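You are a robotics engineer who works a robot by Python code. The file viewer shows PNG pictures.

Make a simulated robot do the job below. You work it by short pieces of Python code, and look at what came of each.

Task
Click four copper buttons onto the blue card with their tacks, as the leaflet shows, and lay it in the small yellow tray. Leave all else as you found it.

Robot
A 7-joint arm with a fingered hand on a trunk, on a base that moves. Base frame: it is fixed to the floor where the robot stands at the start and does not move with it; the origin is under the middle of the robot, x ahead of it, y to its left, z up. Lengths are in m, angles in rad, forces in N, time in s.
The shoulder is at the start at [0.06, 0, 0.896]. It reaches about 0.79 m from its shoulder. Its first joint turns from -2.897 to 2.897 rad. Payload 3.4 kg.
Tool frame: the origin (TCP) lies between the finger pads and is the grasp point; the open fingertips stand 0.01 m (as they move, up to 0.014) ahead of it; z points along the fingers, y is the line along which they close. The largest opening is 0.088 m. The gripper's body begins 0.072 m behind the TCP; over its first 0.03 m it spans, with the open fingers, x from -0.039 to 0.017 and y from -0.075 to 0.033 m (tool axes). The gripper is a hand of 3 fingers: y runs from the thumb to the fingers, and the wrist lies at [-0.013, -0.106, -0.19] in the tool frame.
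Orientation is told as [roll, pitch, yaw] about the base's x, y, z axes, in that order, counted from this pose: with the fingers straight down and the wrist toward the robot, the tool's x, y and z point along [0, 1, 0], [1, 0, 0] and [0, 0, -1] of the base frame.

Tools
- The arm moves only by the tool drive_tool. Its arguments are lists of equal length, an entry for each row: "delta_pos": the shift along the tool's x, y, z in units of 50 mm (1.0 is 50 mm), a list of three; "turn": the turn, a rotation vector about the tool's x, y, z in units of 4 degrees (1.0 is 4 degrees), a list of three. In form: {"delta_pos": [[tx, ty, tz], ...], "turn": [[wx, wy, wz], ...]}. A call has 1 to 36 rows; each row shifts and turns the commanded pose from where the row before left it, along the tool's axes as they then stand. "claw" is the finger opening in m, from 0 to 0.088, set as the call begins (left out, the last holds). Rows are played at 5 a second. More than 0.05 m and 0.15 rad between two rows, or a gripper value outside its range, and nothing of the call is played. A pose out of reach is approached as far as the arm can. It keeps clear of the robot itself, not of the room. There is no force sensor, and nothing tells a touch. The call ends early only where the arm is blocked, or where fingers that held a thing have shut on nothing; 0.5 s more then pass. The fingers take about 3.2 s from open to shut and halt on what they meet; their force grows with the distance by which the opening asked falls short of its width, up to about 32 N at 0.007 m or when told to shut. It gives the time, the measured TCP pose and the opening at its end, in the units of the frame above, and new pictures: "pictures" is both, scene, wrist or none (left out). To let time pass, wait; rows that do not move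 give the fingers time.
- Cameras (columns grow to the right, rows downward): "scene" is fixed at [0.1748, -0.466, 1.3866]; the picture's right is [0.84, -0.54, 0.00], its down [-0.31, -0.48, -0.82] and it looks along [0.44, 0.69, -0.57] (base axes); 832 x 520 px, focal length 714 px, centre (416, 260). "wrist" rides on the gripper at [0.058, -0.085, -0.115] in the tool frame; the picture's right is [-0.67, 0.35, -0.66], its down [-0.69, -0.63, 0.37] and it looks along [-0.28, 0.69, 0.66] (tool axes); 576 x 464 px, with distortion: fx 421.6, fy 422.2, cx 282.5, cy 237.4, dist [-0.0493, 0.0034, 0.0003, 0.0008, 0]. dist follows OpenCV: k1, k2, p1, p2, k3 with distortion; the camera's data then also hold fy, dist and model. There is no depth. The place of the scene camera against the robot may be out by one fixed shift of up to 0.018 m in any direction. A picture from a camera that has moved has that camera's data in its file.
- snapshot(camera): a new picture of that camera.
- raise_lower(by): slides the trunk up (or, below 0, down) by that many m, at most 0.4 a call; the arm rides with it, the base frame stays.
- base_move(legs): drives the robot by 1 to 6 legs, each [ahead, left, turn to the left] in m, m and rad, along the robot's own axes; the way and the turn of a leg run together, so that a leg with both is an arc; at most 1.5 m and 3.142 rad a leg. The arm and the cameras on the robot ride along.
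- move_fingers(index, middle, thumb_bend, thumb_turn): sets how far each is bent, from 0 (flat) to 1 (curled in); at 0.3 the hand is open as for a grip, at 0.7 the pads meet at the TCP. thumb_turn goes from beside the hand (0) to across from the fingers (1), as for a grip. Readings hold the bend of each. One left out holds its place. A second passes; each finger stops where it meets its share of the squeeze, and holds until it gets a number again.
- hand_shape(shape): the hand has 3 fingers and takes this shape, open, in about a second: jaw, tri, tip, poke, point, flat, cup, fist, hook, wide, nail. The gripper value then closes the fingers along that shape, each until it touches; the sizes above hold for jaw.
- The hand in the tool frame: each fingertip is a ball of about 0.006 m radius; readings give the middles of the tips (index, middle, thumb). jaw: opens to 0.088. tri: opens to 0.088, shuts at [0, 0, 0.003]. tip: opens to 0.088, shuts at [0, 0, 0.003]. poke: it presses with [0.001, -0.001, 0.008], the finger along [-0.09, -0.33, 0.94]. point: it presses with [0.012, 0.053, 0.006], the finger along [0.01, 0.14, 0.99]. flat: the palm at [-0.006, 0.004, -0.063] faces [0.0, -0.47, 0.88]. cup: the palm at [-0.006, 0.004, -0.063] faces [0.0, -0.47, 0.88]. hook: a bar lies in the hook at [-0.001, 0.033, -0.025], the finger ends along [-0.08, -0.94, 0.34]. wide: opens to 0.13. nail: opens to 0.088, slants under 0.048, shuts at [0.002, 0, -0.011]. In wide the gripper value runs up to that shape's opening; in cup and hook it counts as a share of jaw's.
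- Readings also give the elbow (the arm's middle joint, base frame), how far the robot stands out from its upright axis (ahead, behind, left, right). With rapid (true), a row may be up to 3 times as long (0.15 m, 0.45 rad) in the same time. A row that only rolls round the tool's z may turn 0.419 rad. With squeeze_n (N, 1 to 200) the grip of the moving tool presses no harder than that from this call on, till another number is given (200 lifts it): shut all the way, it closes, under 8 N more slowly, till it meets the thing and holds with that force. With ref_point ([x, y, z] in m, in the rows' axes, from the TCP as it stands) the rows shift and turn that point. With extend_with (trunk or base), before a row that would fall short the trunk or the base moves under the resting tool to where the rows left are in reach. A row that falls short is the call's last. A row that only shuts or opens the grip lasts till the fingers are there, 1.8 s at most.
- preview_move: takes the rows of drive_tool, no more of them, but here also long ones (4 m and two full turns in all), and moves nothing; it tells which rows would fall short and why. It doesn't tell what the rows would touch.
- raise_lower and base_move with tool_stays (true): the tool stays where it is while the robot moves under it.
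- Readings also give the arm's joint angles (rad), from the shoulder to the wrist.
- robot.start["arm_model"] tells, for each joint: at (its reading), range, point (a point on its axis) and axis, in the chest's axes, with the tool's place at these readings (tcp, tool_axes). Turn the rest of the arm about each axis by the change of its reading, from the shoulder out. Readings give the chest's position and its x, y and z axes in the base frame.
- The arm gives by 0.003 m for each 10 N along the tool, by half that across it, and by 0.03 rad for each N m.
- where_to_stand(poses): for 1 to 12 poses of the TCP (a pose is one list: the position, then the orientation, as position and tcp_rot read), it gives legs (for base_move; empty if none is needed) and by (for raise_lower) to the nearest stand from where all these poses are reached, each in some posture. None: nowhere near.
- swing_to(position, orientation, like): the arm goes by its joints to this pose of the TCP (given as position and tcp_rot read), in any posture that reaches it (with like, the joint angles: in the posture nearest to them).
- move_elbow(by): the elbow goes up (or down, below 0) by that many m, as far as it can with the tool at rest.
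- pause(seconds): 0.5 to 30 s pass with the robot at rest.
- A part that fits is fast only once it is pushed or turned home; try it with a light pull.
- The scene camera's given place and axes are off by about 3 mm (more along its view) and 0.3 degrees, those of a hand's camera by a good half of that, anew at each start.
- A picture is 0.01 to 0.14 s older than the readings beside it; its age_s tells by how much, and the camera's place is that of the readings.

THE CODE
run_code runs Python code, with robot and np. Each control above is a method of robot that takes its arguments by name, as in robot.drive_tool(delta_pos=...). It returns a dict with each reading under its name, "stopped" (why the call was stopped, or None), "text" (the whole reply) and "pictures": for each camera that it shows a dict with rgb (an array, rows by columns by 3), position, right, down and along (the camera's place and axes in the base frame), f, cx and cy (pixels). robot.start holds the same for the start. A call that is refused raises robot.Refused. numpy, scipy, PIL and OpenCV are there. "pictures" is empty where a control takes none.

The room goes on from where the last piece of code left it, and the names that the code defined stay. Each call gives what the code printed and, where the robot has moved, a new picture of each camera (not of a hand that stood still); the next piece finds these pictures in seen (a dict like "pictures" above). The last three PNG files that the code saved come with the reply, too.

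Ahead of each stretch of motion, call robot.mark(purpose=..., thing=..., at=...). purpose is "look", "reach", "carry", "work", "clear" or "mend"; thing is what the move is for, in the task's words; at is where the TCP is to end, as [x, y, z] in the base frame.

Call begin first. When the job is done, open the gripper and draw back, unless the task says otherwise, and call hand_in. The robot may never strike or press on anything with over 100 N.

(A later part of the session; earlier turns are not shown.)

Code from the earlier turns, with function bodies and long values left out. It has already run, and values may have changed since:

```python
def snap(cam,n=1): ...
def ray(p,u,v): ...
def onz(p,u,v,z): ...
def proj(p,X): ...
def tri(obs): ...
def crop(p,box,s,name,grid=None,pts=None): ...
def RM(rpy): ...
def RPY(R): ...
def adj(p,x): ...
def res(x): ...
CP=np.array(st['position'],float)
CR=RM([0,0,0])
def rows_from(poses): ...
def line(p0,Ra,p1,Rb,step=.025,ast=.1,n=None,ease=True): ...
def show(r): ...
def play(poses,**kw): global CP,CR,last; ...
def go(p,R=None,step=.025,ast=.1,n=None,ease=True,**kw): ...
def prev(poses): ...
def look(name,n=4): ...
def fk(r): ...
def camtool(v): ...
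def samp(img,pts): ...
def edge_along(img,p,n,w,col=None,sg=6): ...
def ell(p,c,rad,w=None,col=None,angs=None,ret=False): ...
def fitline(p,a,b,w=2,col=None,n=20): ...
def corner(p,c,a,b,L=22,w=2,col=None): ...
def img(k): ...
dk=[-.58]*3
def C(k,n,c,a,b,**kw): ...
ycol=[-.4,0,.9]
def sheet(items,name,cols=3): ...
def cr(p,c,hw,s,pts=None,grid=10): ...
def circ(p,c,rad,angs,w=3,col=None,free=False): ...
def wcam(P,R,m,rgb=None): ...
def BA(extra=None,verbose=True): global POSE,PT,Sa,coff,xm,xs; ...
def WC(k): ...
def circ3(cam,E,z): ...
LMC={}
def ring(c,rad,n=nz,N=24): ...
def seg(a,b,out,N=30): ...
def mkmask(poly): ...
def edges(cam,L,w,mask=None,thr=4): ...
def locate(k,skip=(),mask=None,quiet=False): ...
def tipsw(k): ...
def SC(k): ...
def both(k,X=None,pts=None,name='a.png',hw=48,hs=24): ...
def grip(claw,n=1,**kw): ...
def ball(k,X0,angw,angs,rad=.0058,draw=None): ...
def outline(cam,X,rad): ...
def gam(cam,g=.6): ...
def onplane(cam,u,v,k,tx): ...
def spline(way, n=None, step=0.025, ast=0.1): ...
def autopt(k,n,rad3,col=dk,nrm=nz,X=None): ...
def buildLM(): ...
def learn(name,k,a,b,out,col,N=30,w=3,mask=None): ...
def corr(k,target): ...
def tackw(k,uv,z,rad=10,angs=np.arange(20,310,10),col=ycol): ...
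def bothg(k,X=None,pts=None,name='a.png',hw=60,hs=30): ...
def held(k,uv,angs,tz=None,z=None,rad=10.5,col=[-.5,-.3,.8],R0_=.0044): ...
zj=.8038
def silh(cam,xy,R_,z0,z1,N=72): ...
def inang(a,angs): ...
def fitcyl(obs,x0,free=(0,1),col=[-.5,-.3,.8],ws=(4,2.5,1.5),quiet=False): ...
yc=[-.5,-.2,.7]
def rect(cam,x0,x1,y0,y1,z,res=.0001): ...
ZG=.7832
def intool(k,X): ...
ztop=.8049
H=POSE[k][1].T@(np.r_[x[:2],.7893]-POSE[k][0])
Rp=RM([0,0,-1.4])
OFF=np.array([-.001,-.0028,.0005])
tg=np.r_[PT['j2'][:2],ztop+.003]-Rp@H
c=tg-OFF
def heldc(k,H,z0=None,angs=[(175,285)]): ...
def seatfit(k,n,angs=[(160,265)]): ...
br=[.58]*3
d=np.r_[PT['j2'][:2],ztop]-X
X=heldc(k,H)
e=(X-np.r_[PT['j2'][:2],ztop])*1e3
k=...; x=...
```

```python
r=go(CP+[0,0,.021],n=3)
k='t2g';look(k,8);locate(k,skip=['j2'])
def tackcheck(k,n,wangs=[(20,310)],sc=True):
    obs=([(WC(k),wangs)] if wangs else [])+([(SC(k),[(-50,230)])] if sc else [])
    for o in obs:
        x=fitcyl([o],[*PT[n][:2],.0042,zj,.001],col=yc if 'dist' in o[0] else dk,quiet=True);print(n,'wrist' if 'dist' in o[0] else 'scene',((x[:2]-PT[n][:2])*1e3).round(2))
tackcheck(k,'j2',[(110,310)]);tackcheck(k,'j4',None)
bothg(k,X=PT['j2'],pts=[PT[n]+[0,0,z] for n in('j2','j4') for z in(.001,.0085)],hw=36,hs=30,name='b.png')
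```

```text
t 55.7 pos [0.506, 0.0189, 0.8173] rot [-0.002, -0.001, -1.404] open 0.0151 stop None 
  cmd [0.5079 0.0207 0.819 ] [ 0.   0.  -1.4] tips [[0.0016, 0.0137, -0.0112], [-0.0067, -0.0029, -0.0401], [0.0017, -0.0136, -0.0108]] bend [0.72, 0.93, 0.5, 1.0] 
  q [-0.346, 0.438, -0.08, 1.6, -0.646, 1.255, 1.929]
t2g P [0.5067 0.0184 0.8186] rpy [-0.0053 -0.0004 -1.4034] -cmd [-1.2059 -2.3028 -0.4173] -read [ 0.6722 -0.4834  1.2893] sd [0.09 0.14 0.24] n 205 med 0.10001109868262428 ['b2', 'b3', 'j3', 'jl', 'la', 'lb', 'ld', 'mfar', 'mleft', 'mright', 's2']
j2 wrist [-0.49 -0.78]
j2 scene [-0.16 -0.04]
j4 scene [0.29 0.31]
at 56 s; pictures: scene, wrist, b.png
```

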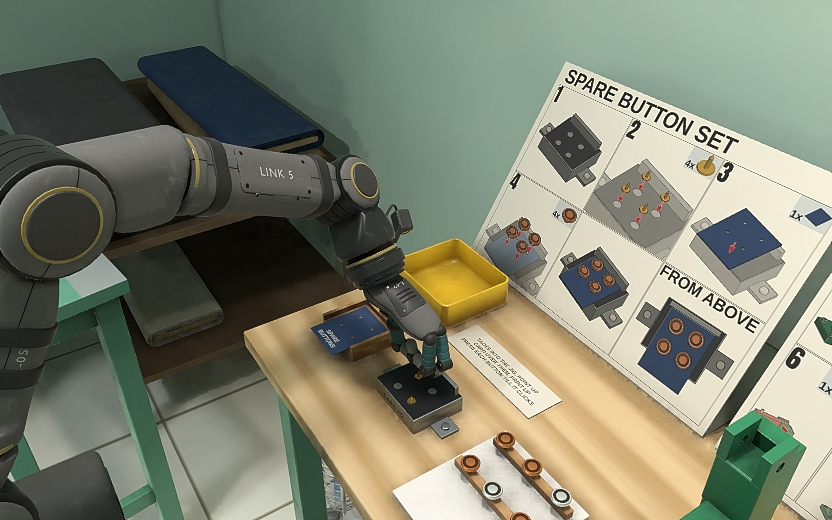

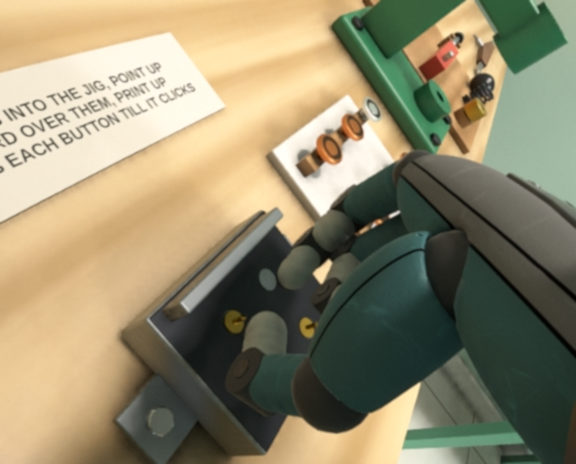

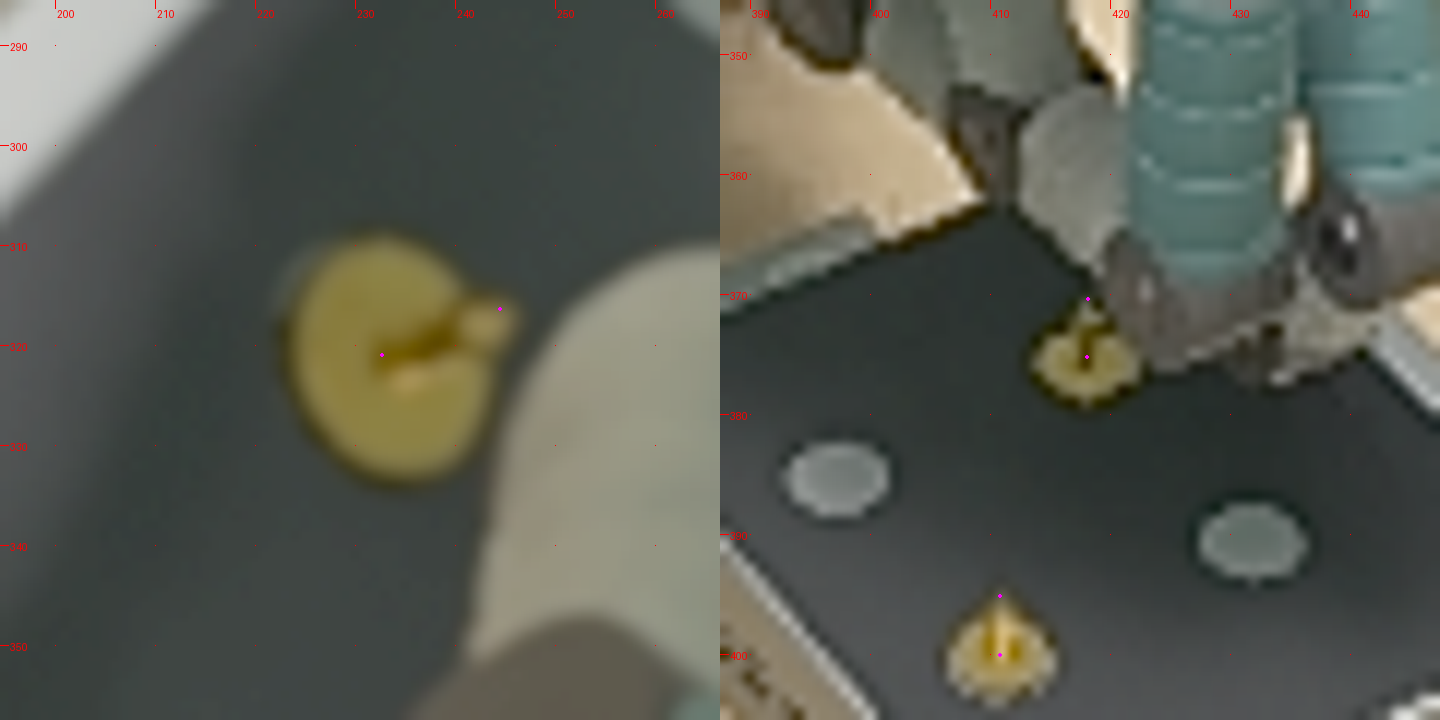

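```python
LMC.pop('j2')
x3=fitcyl([(WC('t1t'),[(170,330)]),(WC('t1r'),[(170,330)])],[.4295,-.169,.0042,.7898,.0007],col=ycol)
x4=fitcyl([(WC('t1t'),[(40,320)]),(WC('t1q'),[(40,320)])],[.4352,-.21,.0042,.7898,.0007],col=[.5,.5,.7])
T3=np.r_[x3[:2],.79];T4=np.r_[x4[:2],.79]
R3=RM([0,0,-1.2]);GN=np.array([.0013,-.0015,0])
tg=np.r_[T3[:2],ZG]-R3@GN
robot.mark(purpose='reach',thing='third tack',at=tg.tolist())
c=tg-np.array([-.0013,-.003,.001])
r=play(spline([(np.r_[c[:2]+[.008,.03],.818],RM([0,0,-1.22])),(c+[0,0,.008],R3,2.5)]),claw=.017)
k='t3a';look(k);locate(k)
x=fitcyl([(WC(k),[(140,300)])],[*T3[:2],.0042,.7898,.0007],col=ycol,ws=(5,3,2));T3=np.r_[x[:2],.79];print('tack in tool',intool(k,T3))
bothg(k,X=T3,pts=ring(T3,.0042)[0])
```

```text
cyl [ 427.73 -168.88    4.2   789.8     0.7 ] med 0.03 44
cyl [ 435.35 -208.69    4.2   789.8     0.7 ] med 0.1 126
t 58.5 pos [0.4271, -0.1712, 0.7911] rot [0.001, 0.002, -1.199] open 0.0172 stop None 
  cmd [ 0.4284 -0.1677  0.7902] [ 0.   0.  -1.2] tips [[0.0024, 0.0136, -0.0105], [-0.0067, -0.0029, -0.0401], [0.0015, -0.0148, -0.0111]] bend [0.72, 0.93, 0.5, 1.0] 
  q [-0.051, 0.126, -0.302, 2.136, -0.84, 0.663, 1.58]
t3a P [ 0.4275 -0.1714  0.7901] rpy [-0.0007  0.0012 -1.2021] -cmd [-0.8266 -3.6032 -0.1047] -read [ 0.4339 -0.152  -1.0047] sd [0.05 0.09 0.1 ] n 155 med 0.36899565987773975 ['b1', 'b3', 'b4', 'mfar', 'mnear', 'mright', 's1', 's2']
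cyl [ 427.54 -168.96    4.2   789.8     0.7 ] med 0.08 32
tack in tool [ 0.8636 -2.2296  0.0975]
at 59 s; pictures: scene, wrist, a.png
```

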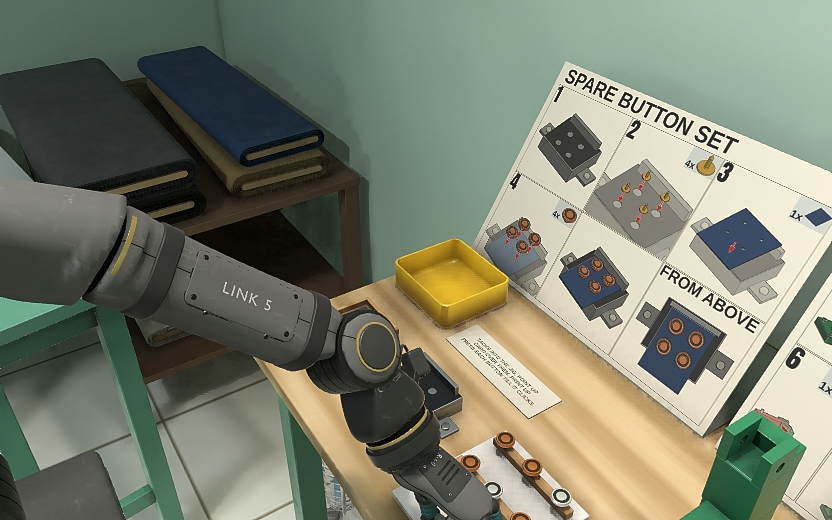

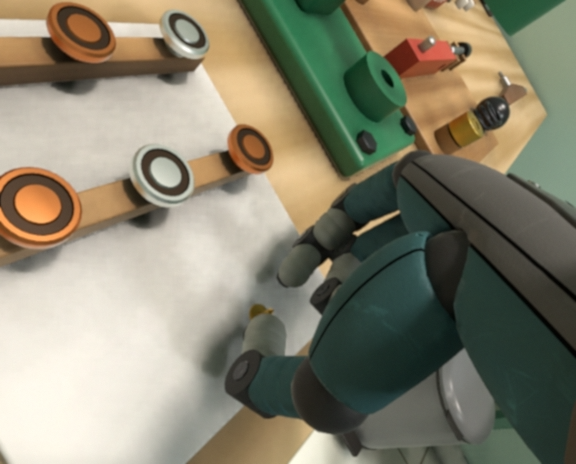

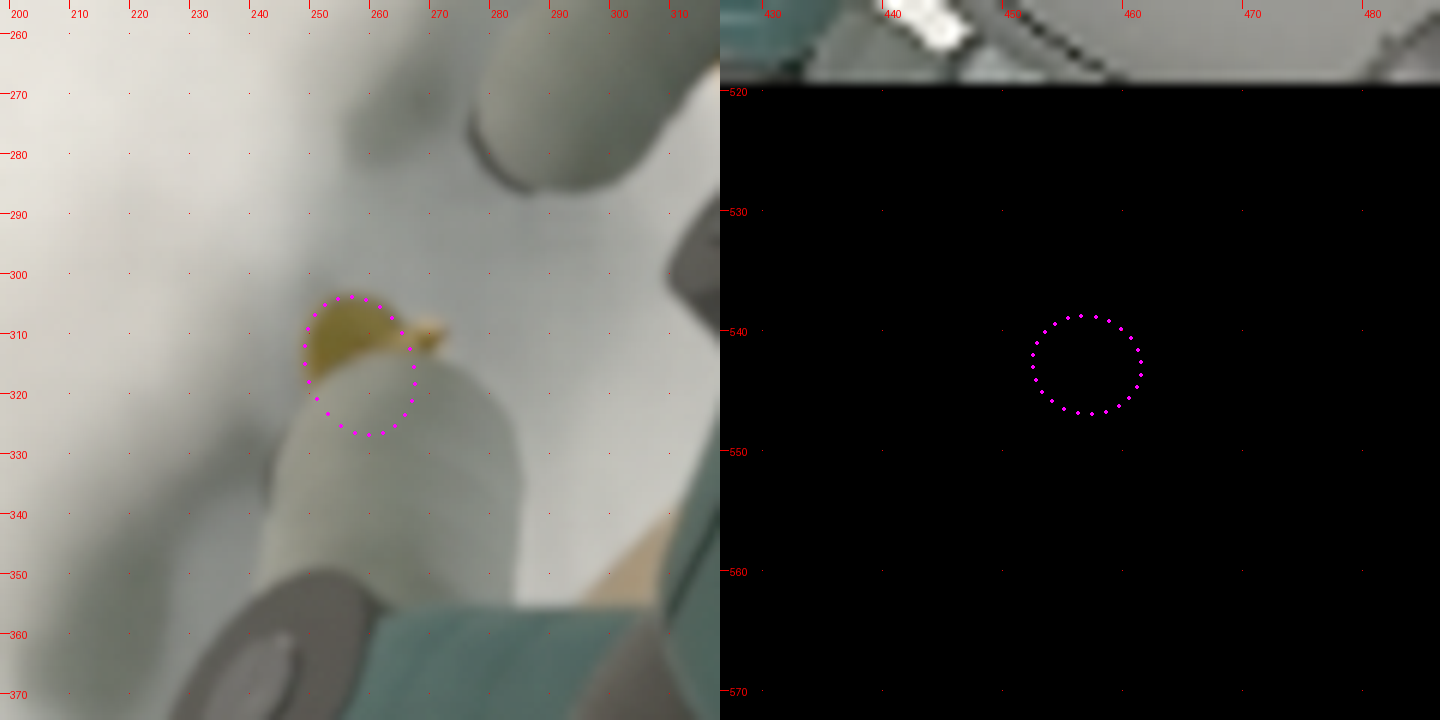

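```python
def picktack(tag,T,dxy,zc=.7821):
    r=go(np.r_[(CP+CR@np.r_[dxy,0])[:2],zc],n=3)
    k=tag+'b';look(k);locate(k)
    x=fitcyl([(WC(k),[(140,300)])],[*T[:2],.0042,.7898,.0007],col=ycol,quiet=True);T=np.r_[x[:2],.79]
    e=intool(k,T);print('tack in tool',e);H=None
    if abs(e[0]-1.6)<.9 and abs(e[1]+1)<2 and -7.5<e[2]<-6.2:
        r=grip(.0015,squeeze_n=3)
        k=tag+'c';look(k);locate(k)
        x=fitcyl([(WC(k),[(175,285)])],[*T[:2],.0043,.7893,.001],col=yc);H=intool(k,np.r_[x[:2],.7893])/1e3;print('H',H)
    bothg(k,X=T);return H
H=picktack('t3',T3,[-.0007,-.0005])
```

```text
t 59.5 pos [0.4266, -0.171, 0.7836] rot [0.003, 0.002, -1.199] open 0.017 stop None 
  cmd [ 0.4275 -0.1675  0.7821] [ 0.   0.  -1.2] tips [[0.0019, 0.0142, -0.011], [-0.0067, -0.0029, -0.0401], [0.0015, -0.0148, -0.0111]] bend [0.72, 0.93, 0.5, 1.0] 
  q [-0.052, 0.136, -0.305, 2.149, -0.857, 0.646, 1.607]
t3b P [ 0.4265 -0.1709  0.7835] rpy [ 0.0005 -0.0006 -1.2026] -cmd [-0.9925 -3.3607  1.388 ] -read [-0.0656  0.1029 -0.112 ] sd [0.05 0.09 0.09] n 144 med 0.4455568169449961 ['b1', 'b3', 'b4', 'mfar', 'mleft', 'mnear', 'mright', 's1', 's2']
tack in tool [ 1.507  -1.3588 -6.5121]
t 61.0 pos [0.4263, -0.1711, 0.7835] rot [0.003, 0.0, -1.199] open 0.0044 stop None 
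  cmd [ 0.4275 -0.1675  0.7821] [ 0.   0.  -1.2] tips [[0.0026, 0.0069, -0.0109], [-0.0067, -0.0031, -0.0433], [0.002, -0.0106, -0.0119]] bend [0.75, 0.96, 0.5, 1.0] 
  q [-0.052, 0.136, -0.305, 2.15, -0.859, 0.646, 1.606]
t3c P [ 0.4262 -0.171   0.7834] rpy [ 0.0002 -0.0008 -1.2023] -cmd [-1.3134 -3.5103  1.3323] -read [-0.0866  0.0532 -0.0677] sd [0.05 0.09 0.09] n 142 med 0.4399484330070588 ['b1', 'b3', 'b4', 'mfar', 'mleft', 'mnear', 'mright', 's1', 's2']
cyl [ 427.62 -168.87    4.3   789.3     1.  ] med 0.16 23
H [ 0.0021 -0.0015 -0.0059]
at 61 s; pictures: scene, wrist, a.png
```

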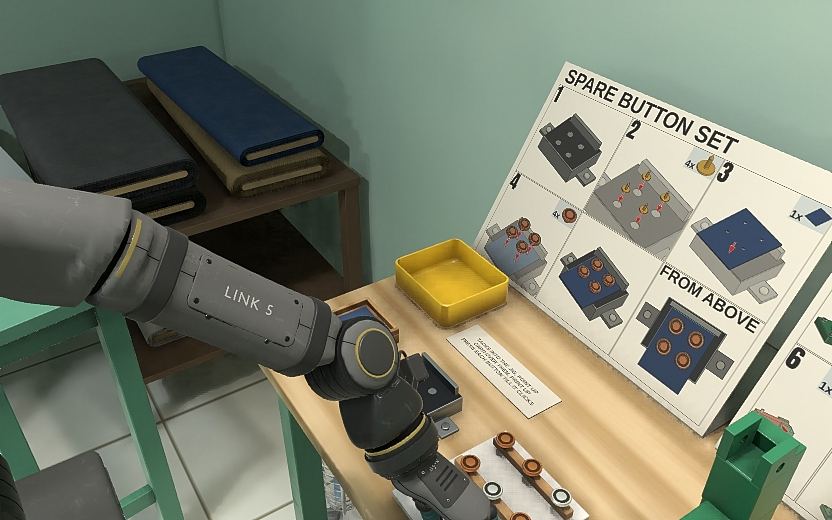

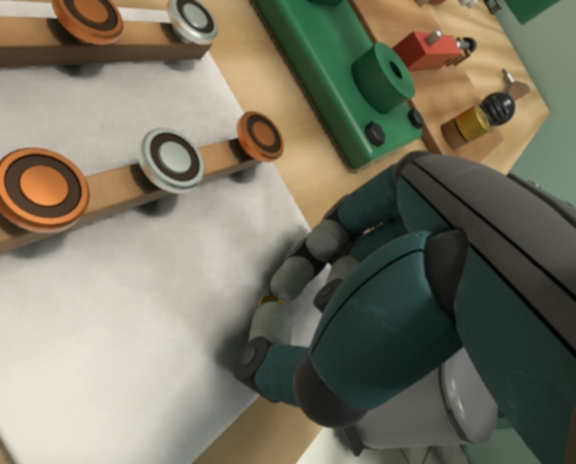

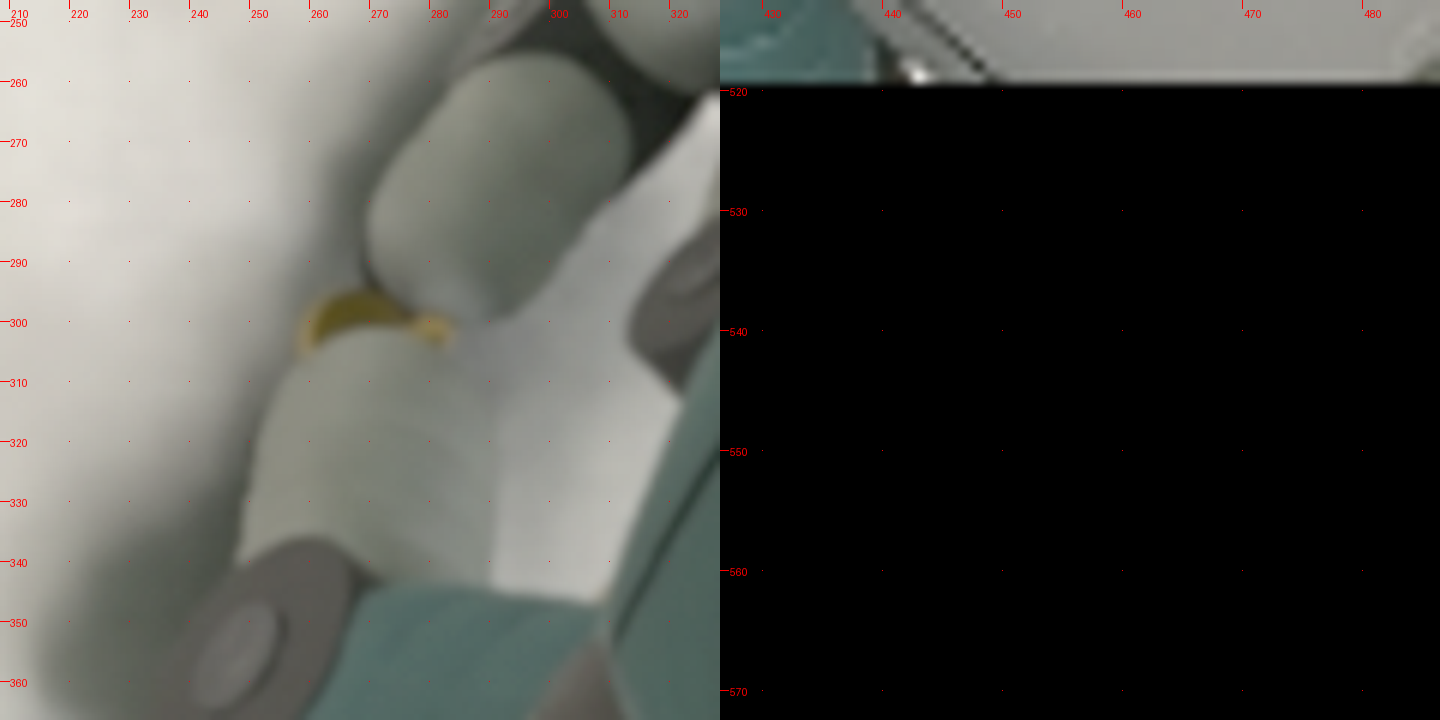

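```python
print([onplane(WC('t2c'),291,249,'t2c',x) for x in(.006,.008,.010)],[onplane(WC('t2c'),247,358,'t2c',x) for x in(.005,.006,.008)])
Rp=RM([0,0,-1.23]);OFF=np.array([-.001,-.0026,.0007])
tg=np.r_[PT['j3'][:2],ztop+.003]-Rp@H
robot.mark(purpose='carry',thing='third tack',at=(tg-[0,0,.003]).tolist())
c=tg-OFF
r=play(spline([(CP+[0,0,.008],CR,2.5),(CP+[0.002,0.004,.034],CR,2),(np.r_[c[:2]+[-.003,-.008],.822],Rp),(c+[0,0,.012],Rp,1.2),(c,Rp,3)]))
k='t3d';look(k);locate(k,skip=['j3'])
X=heldc(k,H);print('err',(X-np.r_[PT['j3'][:2],ztop])*1e3);seatfit(k,'j3')
bothg(k,pts=ring(X,.0043)[0],hw=90,hs=40)
```

```text
[array([ 6.    , 24.2786, -9.1681]), array([  8.    ,  19.9575, -13.3379]), array([ 10.    ,  15.6364, -17.5076])] [array([  5.    , -26.9841, -14.5978]), array([  6.    , -28.1242, -16.5391]), array([  8.    , -30.4045, -20.4218])]
t 65.2 pos [0.5078, -0.0091, 0.8013] rot [-0.003, -0.003, -1.234] open 0.0039 stop None 
  cmd [ 0.5086 -0.0062  0.8013] [ 0.    0.   -1.23] tips [[0.0028, 0.0063, -0.0097], [-0.0071, -0.0035, -0.0438], [0.0019, -0.0107, -0.0117]] bend [0.75, 0.97, 0.5, 1.0] 
  q [-0.304, 0.38, -0.108, 1.744, -0.712, 1.049, 1.812]
t3d P [ 0.5084 -0.0097  0.8024] rpy [-0.0032 -0.0031 -1.2332] -cmd [-0.1826 -3.4192  1.0253] -read [ 0.5951 -0.5595  1.057 ] sd [0.05 0.06 0.08] n 195 med 0.09146284308274014 ['b2', 'b3', 'j1', 'jf', 'jl', 'la', 'lb', 'ld', 'mfar', 'mleft', 'mnear', 'mright', 's2']
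cyl [509.88  -7.99   4.3  808.21   1.  ] med 0.18 23
in tool [ 1.9308 -1.0633 -5.8664]
err [ 0.8316 -1.2848  3.3138]
seat resid [ 0.0924 -0.2309]
at 65 s; pictures: scene, wrist, a.png
```

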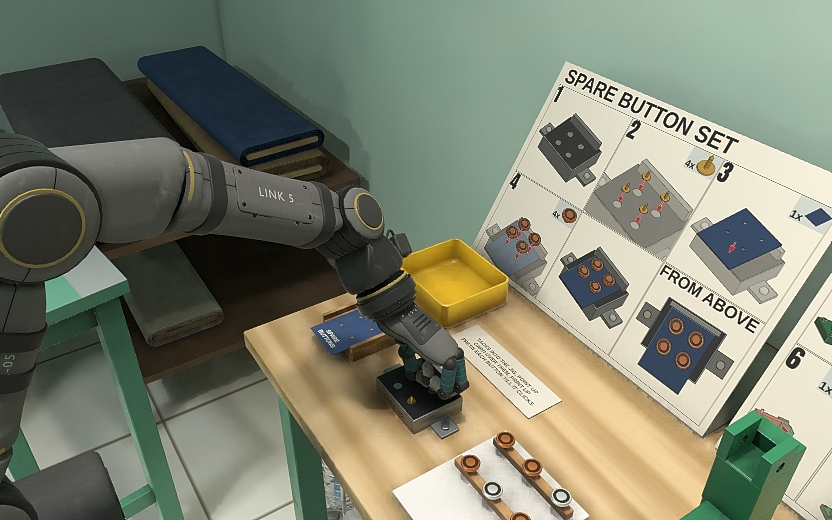

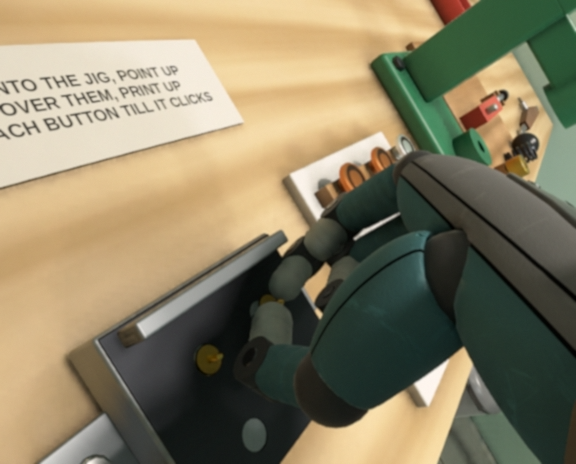

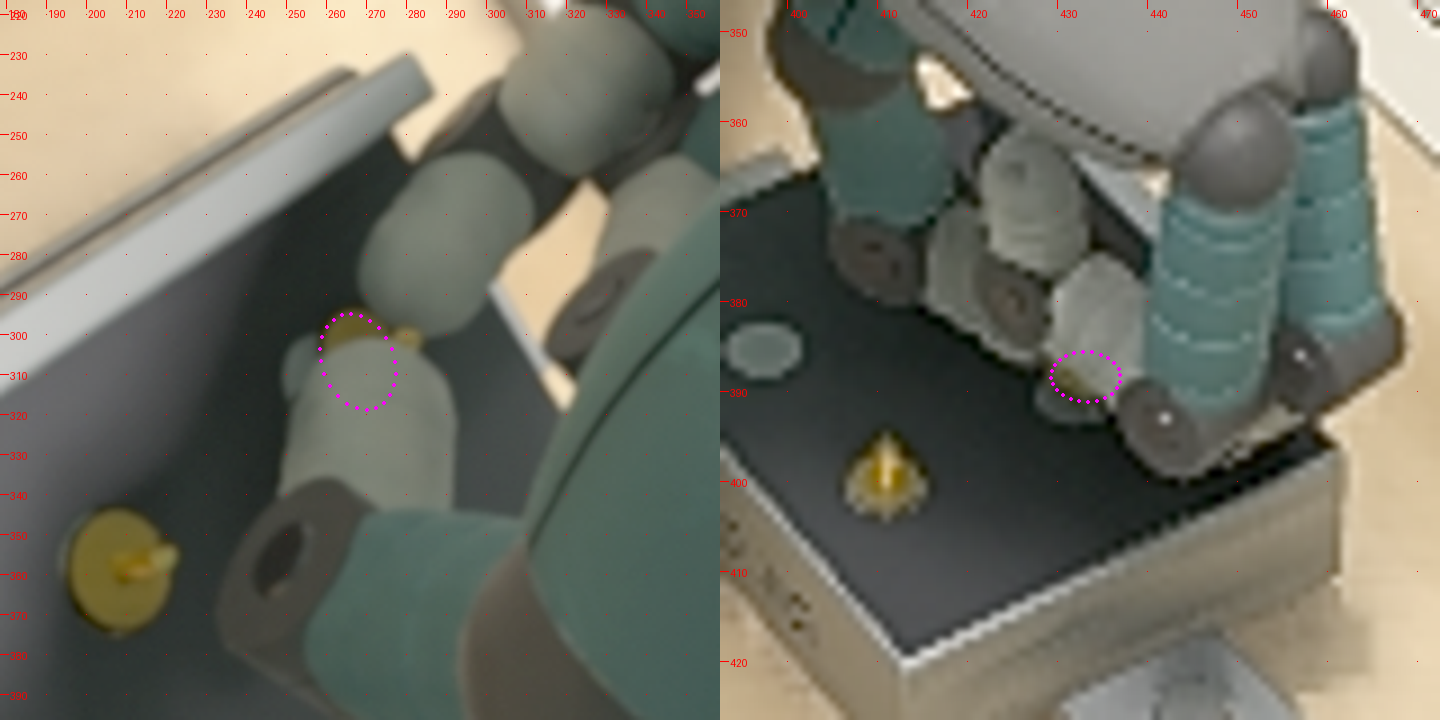

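```python
def placetack(tag,n,d,thing,claw=.013):
    r=go(CP+np.array(d),n=2)
    k=tag+'e';look(k);locate(k,skip=[n])
    X=heldc(k,H);e=(X-np.r_[PT[n][:2],ztop])*1e3;print('err',e)
    bothg(k,pts=ring(PT[n],.0048)[0])
    if np.hypot(*e[:2])<.7 and e[2]<.8:
        robot.mark(purpose='clear',thing=thing,at=(POSE[k][0]+[0,0,.02]).tolist())
        r=grip(claw)
        k=tag+'f';look(k);locate(k,skip=[n])
        x=fitcyl([(WC(k),[(150,300)])],[*PT[n][:2],.0042,zj,.001],col=yc);print((x[:2]-PT[n][:2])*1e3)
        bothg(k,X=PT[n],pts=[PT[n]+[0,0,.001],PT[n]+[0,0,.0085]],hw=36,hs=30,name='b.png')
placetack('t3','j3',[-.0007,.0007,-.0035],'third tack')
```

```text
t 66.0 pos [0.5079, -0.0091, 0.7989] rot [-0.001, -0.003, -1.234] open 0.0039 stop None 
  cmd [ 0.5079 -0.0055  0.7978] [ 0.    0.   -1.23] tips [[0.0029, 0.0073, -0.0109], [-0.0071, -0.0035, -0.0438], [0.0019, -0.0107, -0.0117]] bend [0.75, 0.97, 0.5, 1.0] 
  q [-0.304, 0.382, -0.11, 1.754, -0.716, 1.038, 1.822]
t3e P [ 0.5075 -0.0099  0.7987] rpy [-0.0021 -0.0034 -1.2331] -cmd [-0.3376 -4.3214  0.8582] -read [-0.3599 -0.7618 -0.2101] sd [0.05 0.06 0.08] n 201 med 0.11433906053825807 ['b2', 'b3', 'j1', 'jf', 'jl', 'la', 'lb', 'ld', 'mfar', 'mleft', 'mnear', 'mright', 's2']
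cyl [509.02  -8.23   4.3  804.55   1.  ] med 0.12 23
in tool [ 1.928  -1.0268 -5.8663]
err [-0.0211 -1.5225 -0.3514]
at 66 s; pictures: scene, wrist, a.png
```

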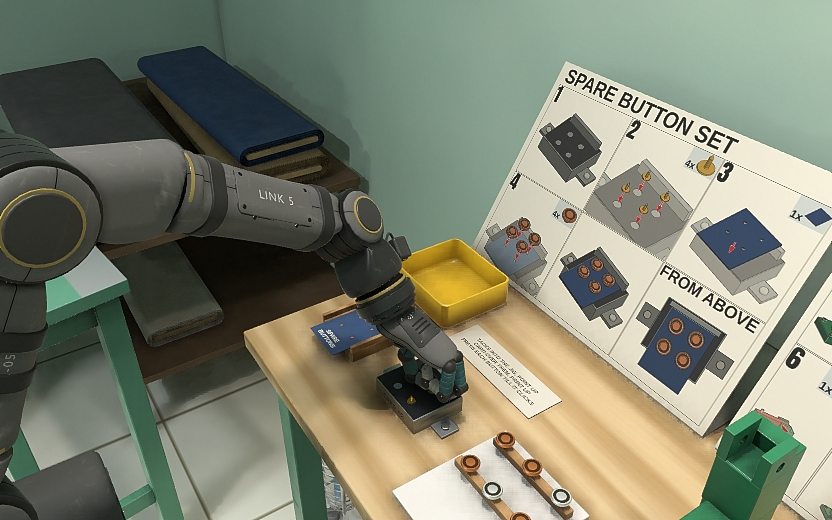

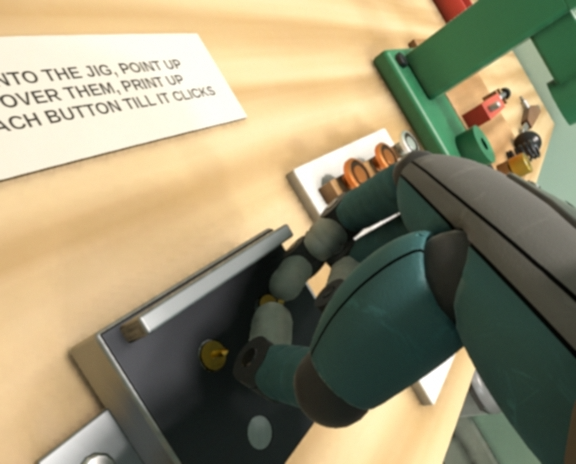

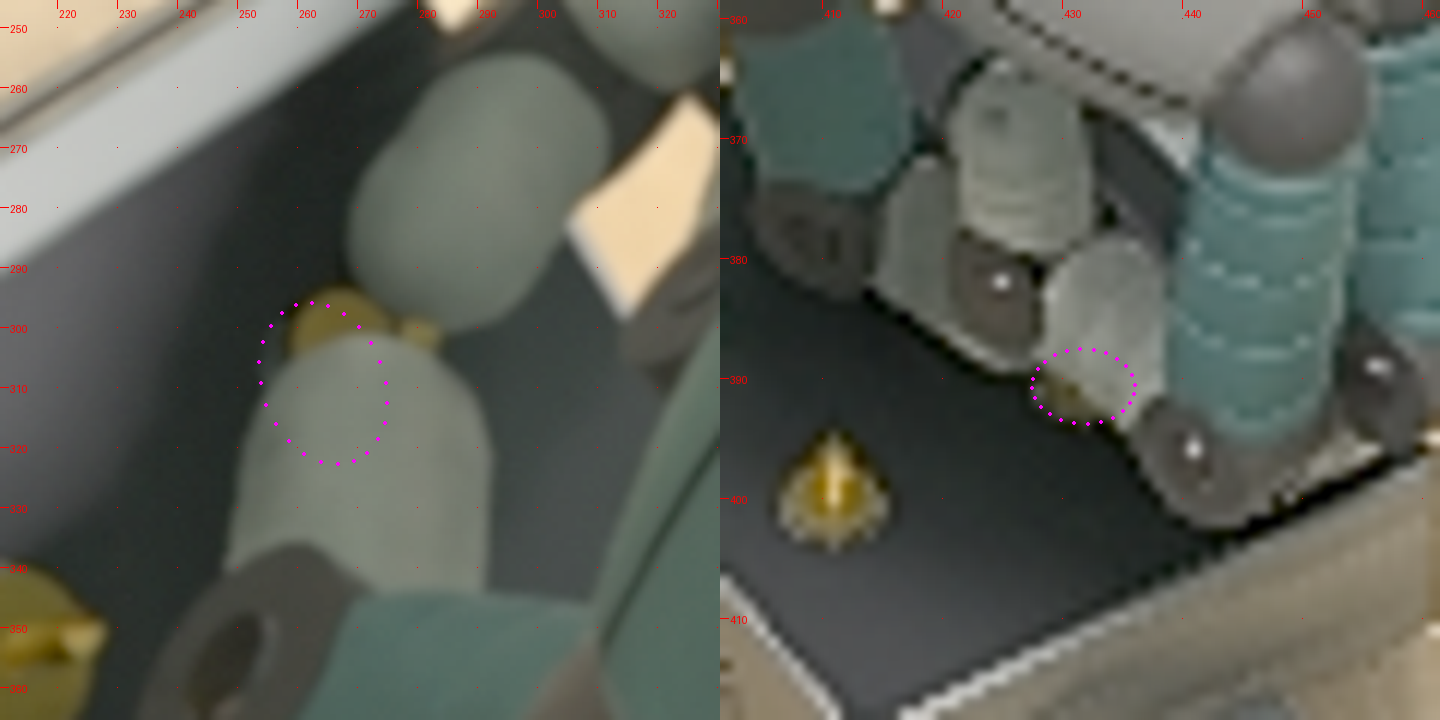

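```python
placetack('t3x','j3',[0,.0011,.0001],'third tack')
```

```text
t 66.8 pos [0.5081, -0.0078, 0.7989] rot [-0.003, -0.003, -1.234] open 0.0039 stop None 
  cmd [ 0.5079 -0.0044  0.7979] [ 0.    0.   -1.23] tips [[0.0029, 0.0073, -0.0109], [-0.0071, -0.0035, -0.0438], [0.0019, -0.0107, -0.0117]] bend [0.75, 0.97, 0.5, 1.0] 
  q [-0.307, 0.382, -0.108, 1.751, -0.714, 1.045, 1.82]
t3xe P [ 0.5073 -0.0084  0.7992] rpy [-0.0037 -0.003  -1.2333] -cmd [-0.5907 -3.9479  1.2682] -read [-0.8129 -0.5883  0.2999] sd [0.05 0.06 0.08] n 202 med 0.09795610066032474 ['b2', 'b3', 'j1', 'jf', 'jl', 'la', 'lb', 'ld', 'mfar', 'mleft', 'mnear', 'mright', 's2']
cyl [508.74  -6.65   4.3  805.06   1.  ] med 0.17 23
in tool [ 1.9279 -1.1373 -5.8666]
err [-0.3009  0.0555  0.1559]
t 68.0 pos [0.5066, -0.0085, 0.7987] rot [-0.003, -0.003, -1.234] open 0.0121 stop None 
  cmd [ 0.5079 -0.0044  0.7979] [ 0.    0.   -1.23] tips [[0.0014, 0.0118, -0.0101], [-0.007, -0.0036, -0.0398], [0.0017, -0.0132, -0.0124]] bend [0.73, 0.93, 0.5, 1.0] 
  q [-0.307, 0.38, -0.108, 1.754, -0.716, 1.044, 1.822]
t3xf P [ 0.5067 -0.0085  0.7991] rpy [-0.0032 -0.0034 -1.233 ] -cmd [-1.1835 -4.1029  1.1721] -read [ 0.0943 -0.0433  0.4037] sd [0.05 0.06 0.08] n 202 med 0.11443814730046391 ['b2', 'b3', 'j1', 'jf', 'jl', 'la', 'lb', 'ld', 'mfar', 'mleft', 'mnear', 'mright', 's2']
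cyl [508.12  -7.03   4.2  803.8    1.  ] med 0.32 31
[-0.9286 -0.3262]
at 68 s; pictures: scene, wrist, a.png, b.png
```

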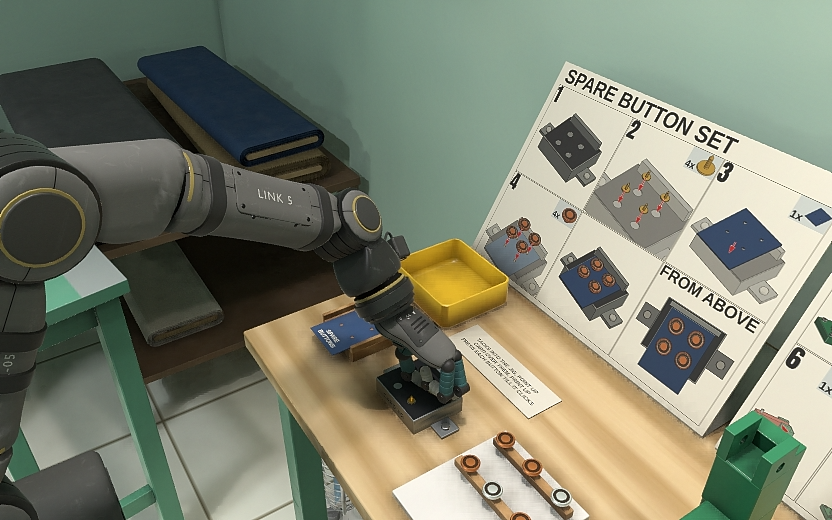

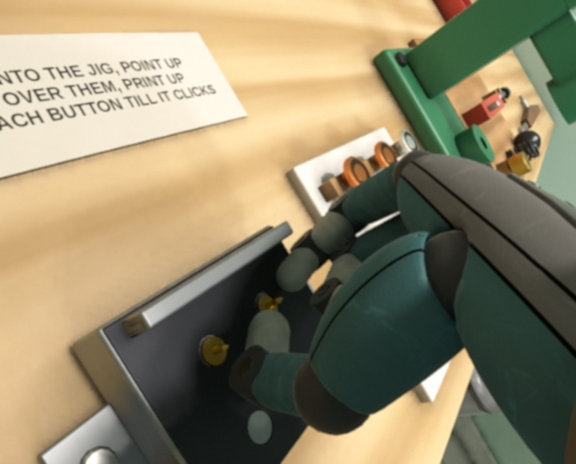

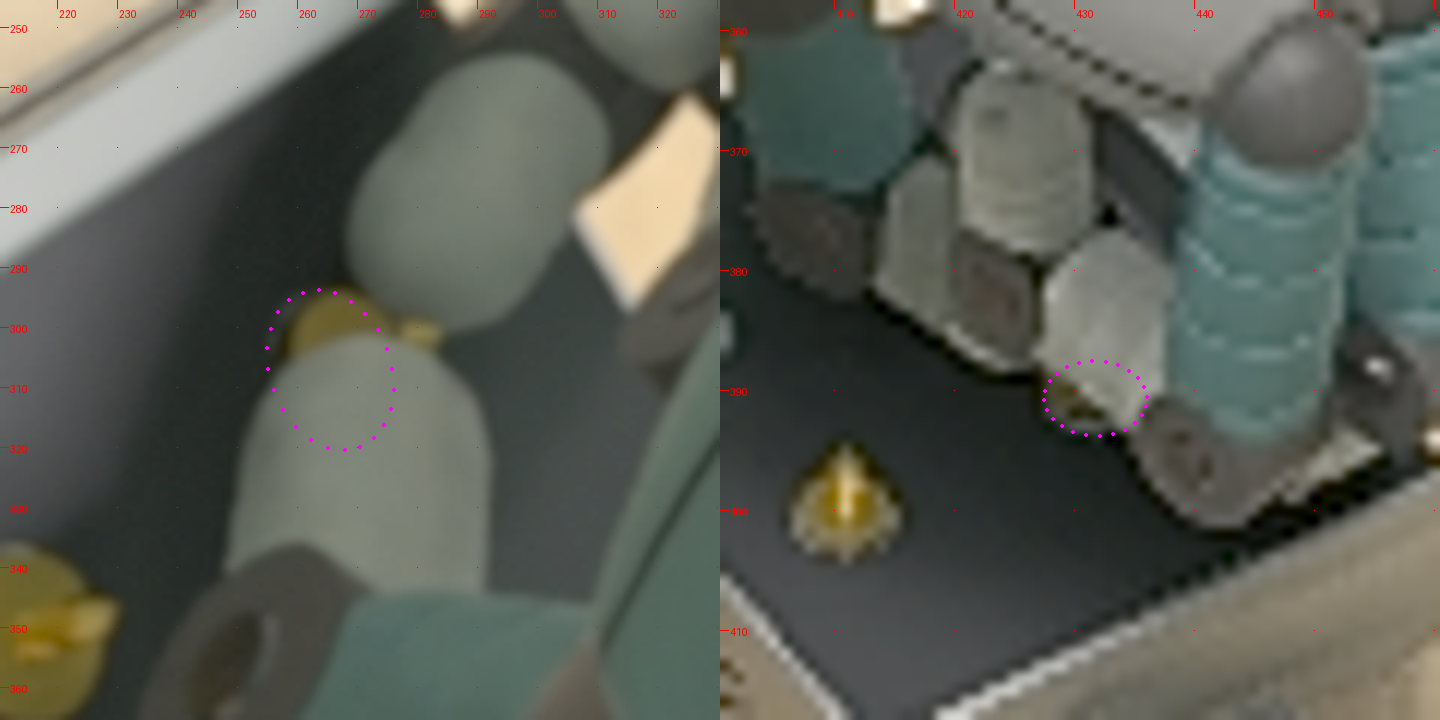

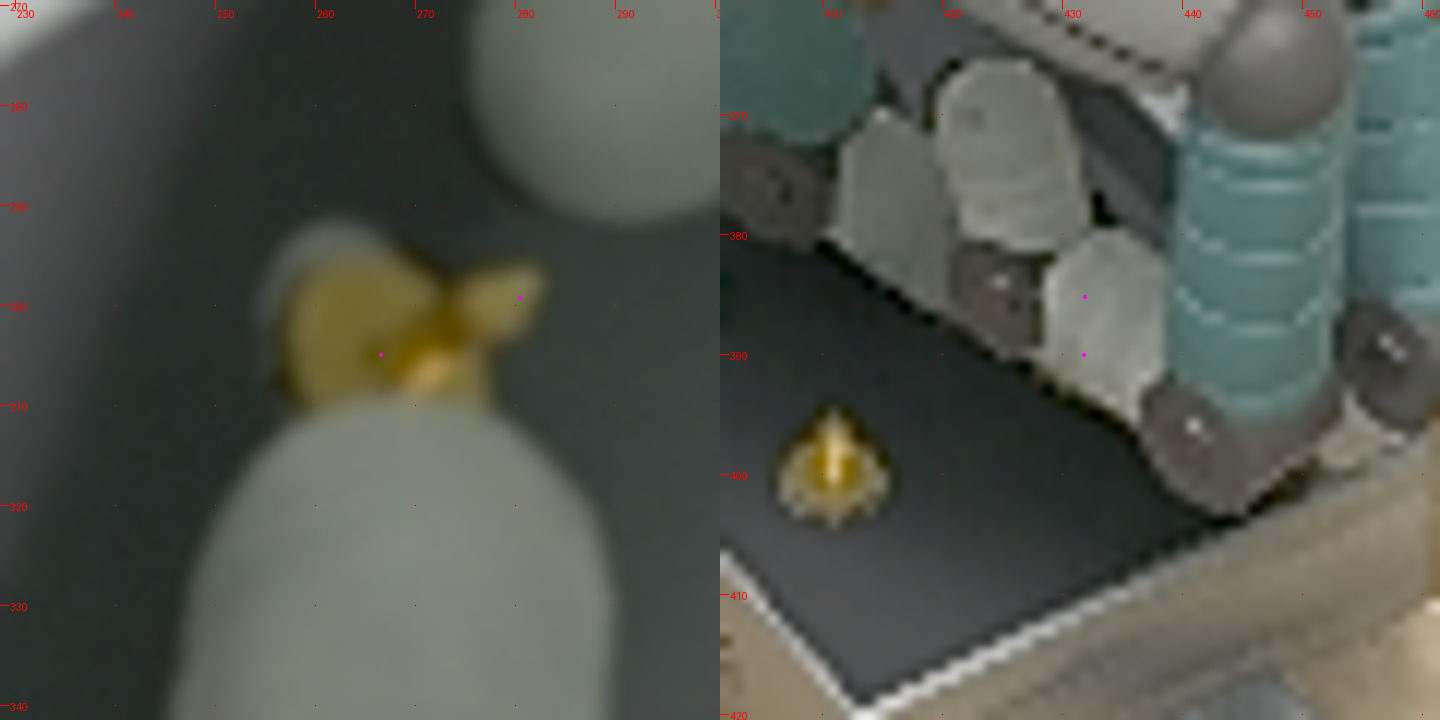

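```python
robot.mark(purpose='work',thing='third tack',at=(POSE['t3xf'][0]+CR@[0,.0036,0]).tolist())
r=go(CP+CR@[.0007,.0041,0],n=3)
k='t3g';look(k,8);locate(k,skip=['j3']);n='j3'
x=fitcyl([(WC(k),[(170,290)])],[*PT[n][:2],.0042,zj,.001],col=yc);print((x[:2]-PT[n][:2])*1e3)
print(POSE['t3xf'][1].T@(POSE[k][0]-POSE['t3xf'][0]))
bothg(k,X=PT[n],pts=[PT[n]+[0,0,.001],PT[n]+[0,0,.0085]],hw=36,hs=30)
```

```text
t 68.9 pos [0.5083, -0.0098, 0.7987] rot [-0.003, -0.003, -1.234] open 0.0123 stop None 
  cmd [ 0.5099 -0.0081  0.7979] [ 0.    0.   -1.23] tips [[0.003, 0.0121, -0.0113], [-0.007, -0.0036, -0.0398], [0.0017, -0.0132, -0.0124]] bend [0.73, 0.93, 0.5, 1.0] 
  q [-0.302, 0.387, -0.11, 1.745, -0.714, 1.04, 1.815]
t3g P [ 0.5091 -0.0105  0.7989] rpy [-0.0031 -0.0032 -1.2331] -cmd [-0.8281 -2.4628  1.0102] -read [ 0.7797 -0.7334  0.2418] sd [0.05 0.06 0.08] n 191 med 0.11998891231140851 ['b2', 'b3', 'j1', 'jf', 'jl', 'la', 'lb', 'ld', 'mfar', 'mleft', 'mnear', 'mright', 's2']
cyl [508.41  -6.67   4.2  803.8    1.  ] med 0.19 24
[-0.6359  0.0345]
[0.0016 0.0027 0.0002]
at 69 s; pictures: scene, wrist, a.png
```

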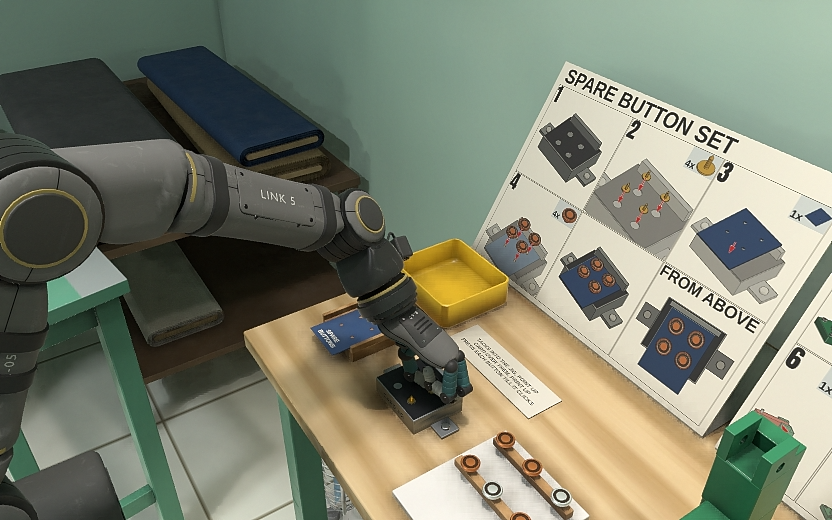

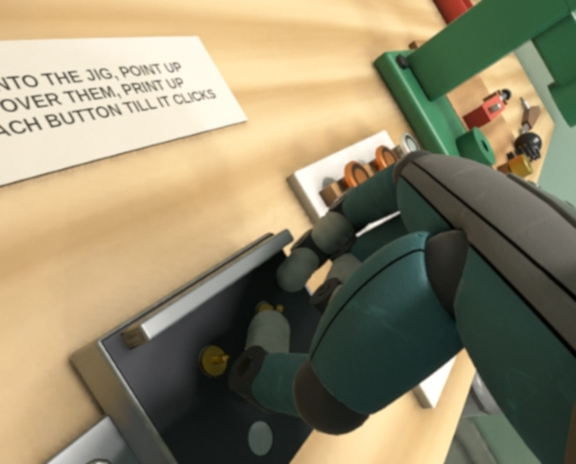

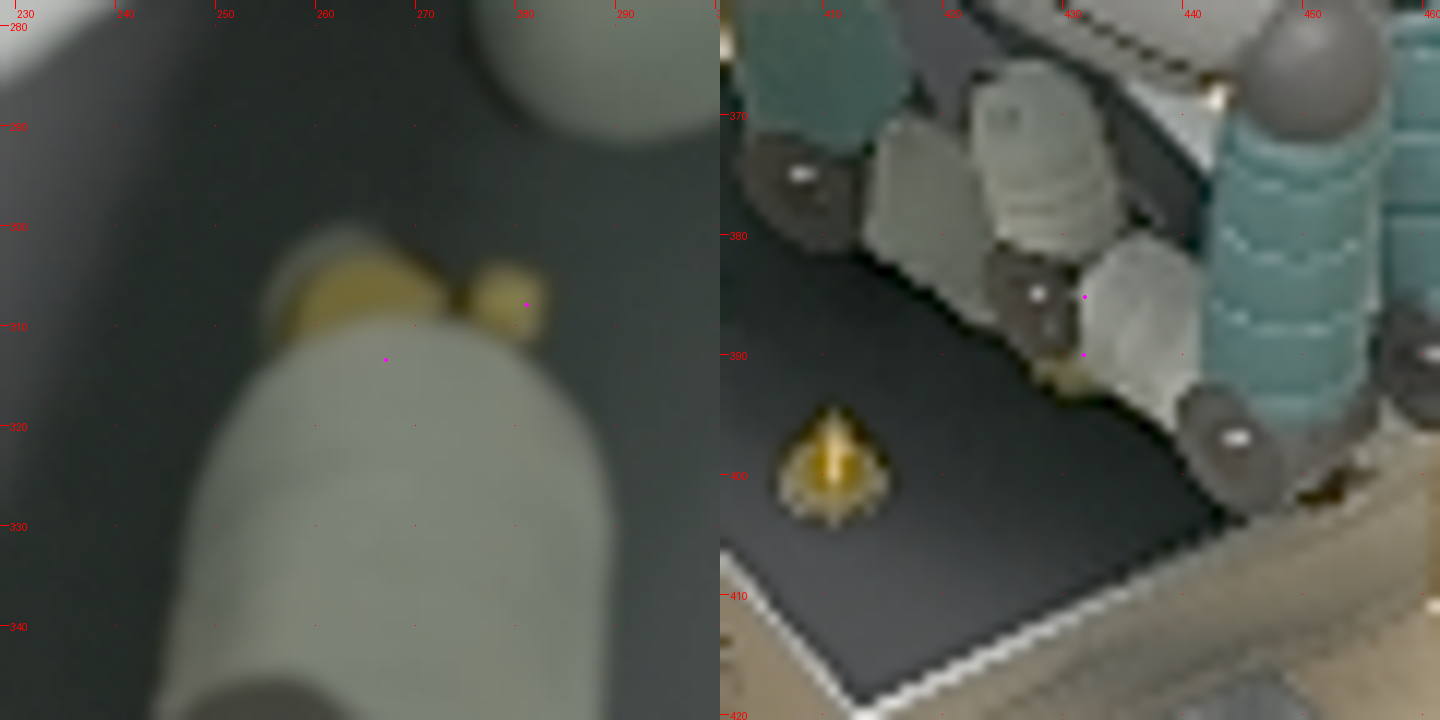

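```python
r=go(CP+CR@[0,.0009,0],n=2)
k='t3h';look(k,8);locate(k,skip=['j3']);n='j3'
x=fitcyl([(WC(k),[(170,290)])],[*PT[n][:2],.0042,zj,.001],col=yc);print((x[:2]-PT[n][:2])*1e3)
print(POSE['t3xf'][1].T@(POSE[k][0]-POSE['t3xf'][0]))
bothg(k,X=PT[n],pts=[PT[n]+[0,0,.001],PT[n]+[0,0,.0085]],hw=36,hs=30)
```

```text
t 69.7 pos [0.5086, -0.0112, 0.7987] rot [-0.003, -0.003, -1.234] open 0.014 stop None 
  cmd [ 0.5102 -0.0089  0.7979] [ 0.    0.   -1.23] tips [[0.0017, 0.0133, -0.0109], [-0.007, -0.0036, -0.0398], [0.0017, -0.0132, -0.0124]] bend [0.72, 0.93, 0.5, 1.0] 
  q [-0.3, 0.387, -0.112, 1.745, -0.714, 1.038, 1.813]
t3h P [ 0.5094 -0.0118  0.7988] rpy [-0.0031 -0.0035 -1.233 ] -cmd [-0.8216 -2.8672  0.8964] -read [ 0.787  -0.5861  0.1281] sd [0.04 0.05 0.07] n 191 med 0.09938880745218094 ['b2', 'b3', 'j1', 'jf', 'jl', 'la', 'lb', 'ld', 'mfar', 'mleft', 'mnear', 'mright', 's2']
cyl [508.99  -7.21   4.2  803.8    1.  ] med 0.17 26
[-0.0548 -0.5002]
[0.0015 0.004  0.0003]
at 70 s; pictures: scene, wrist, a.png
```

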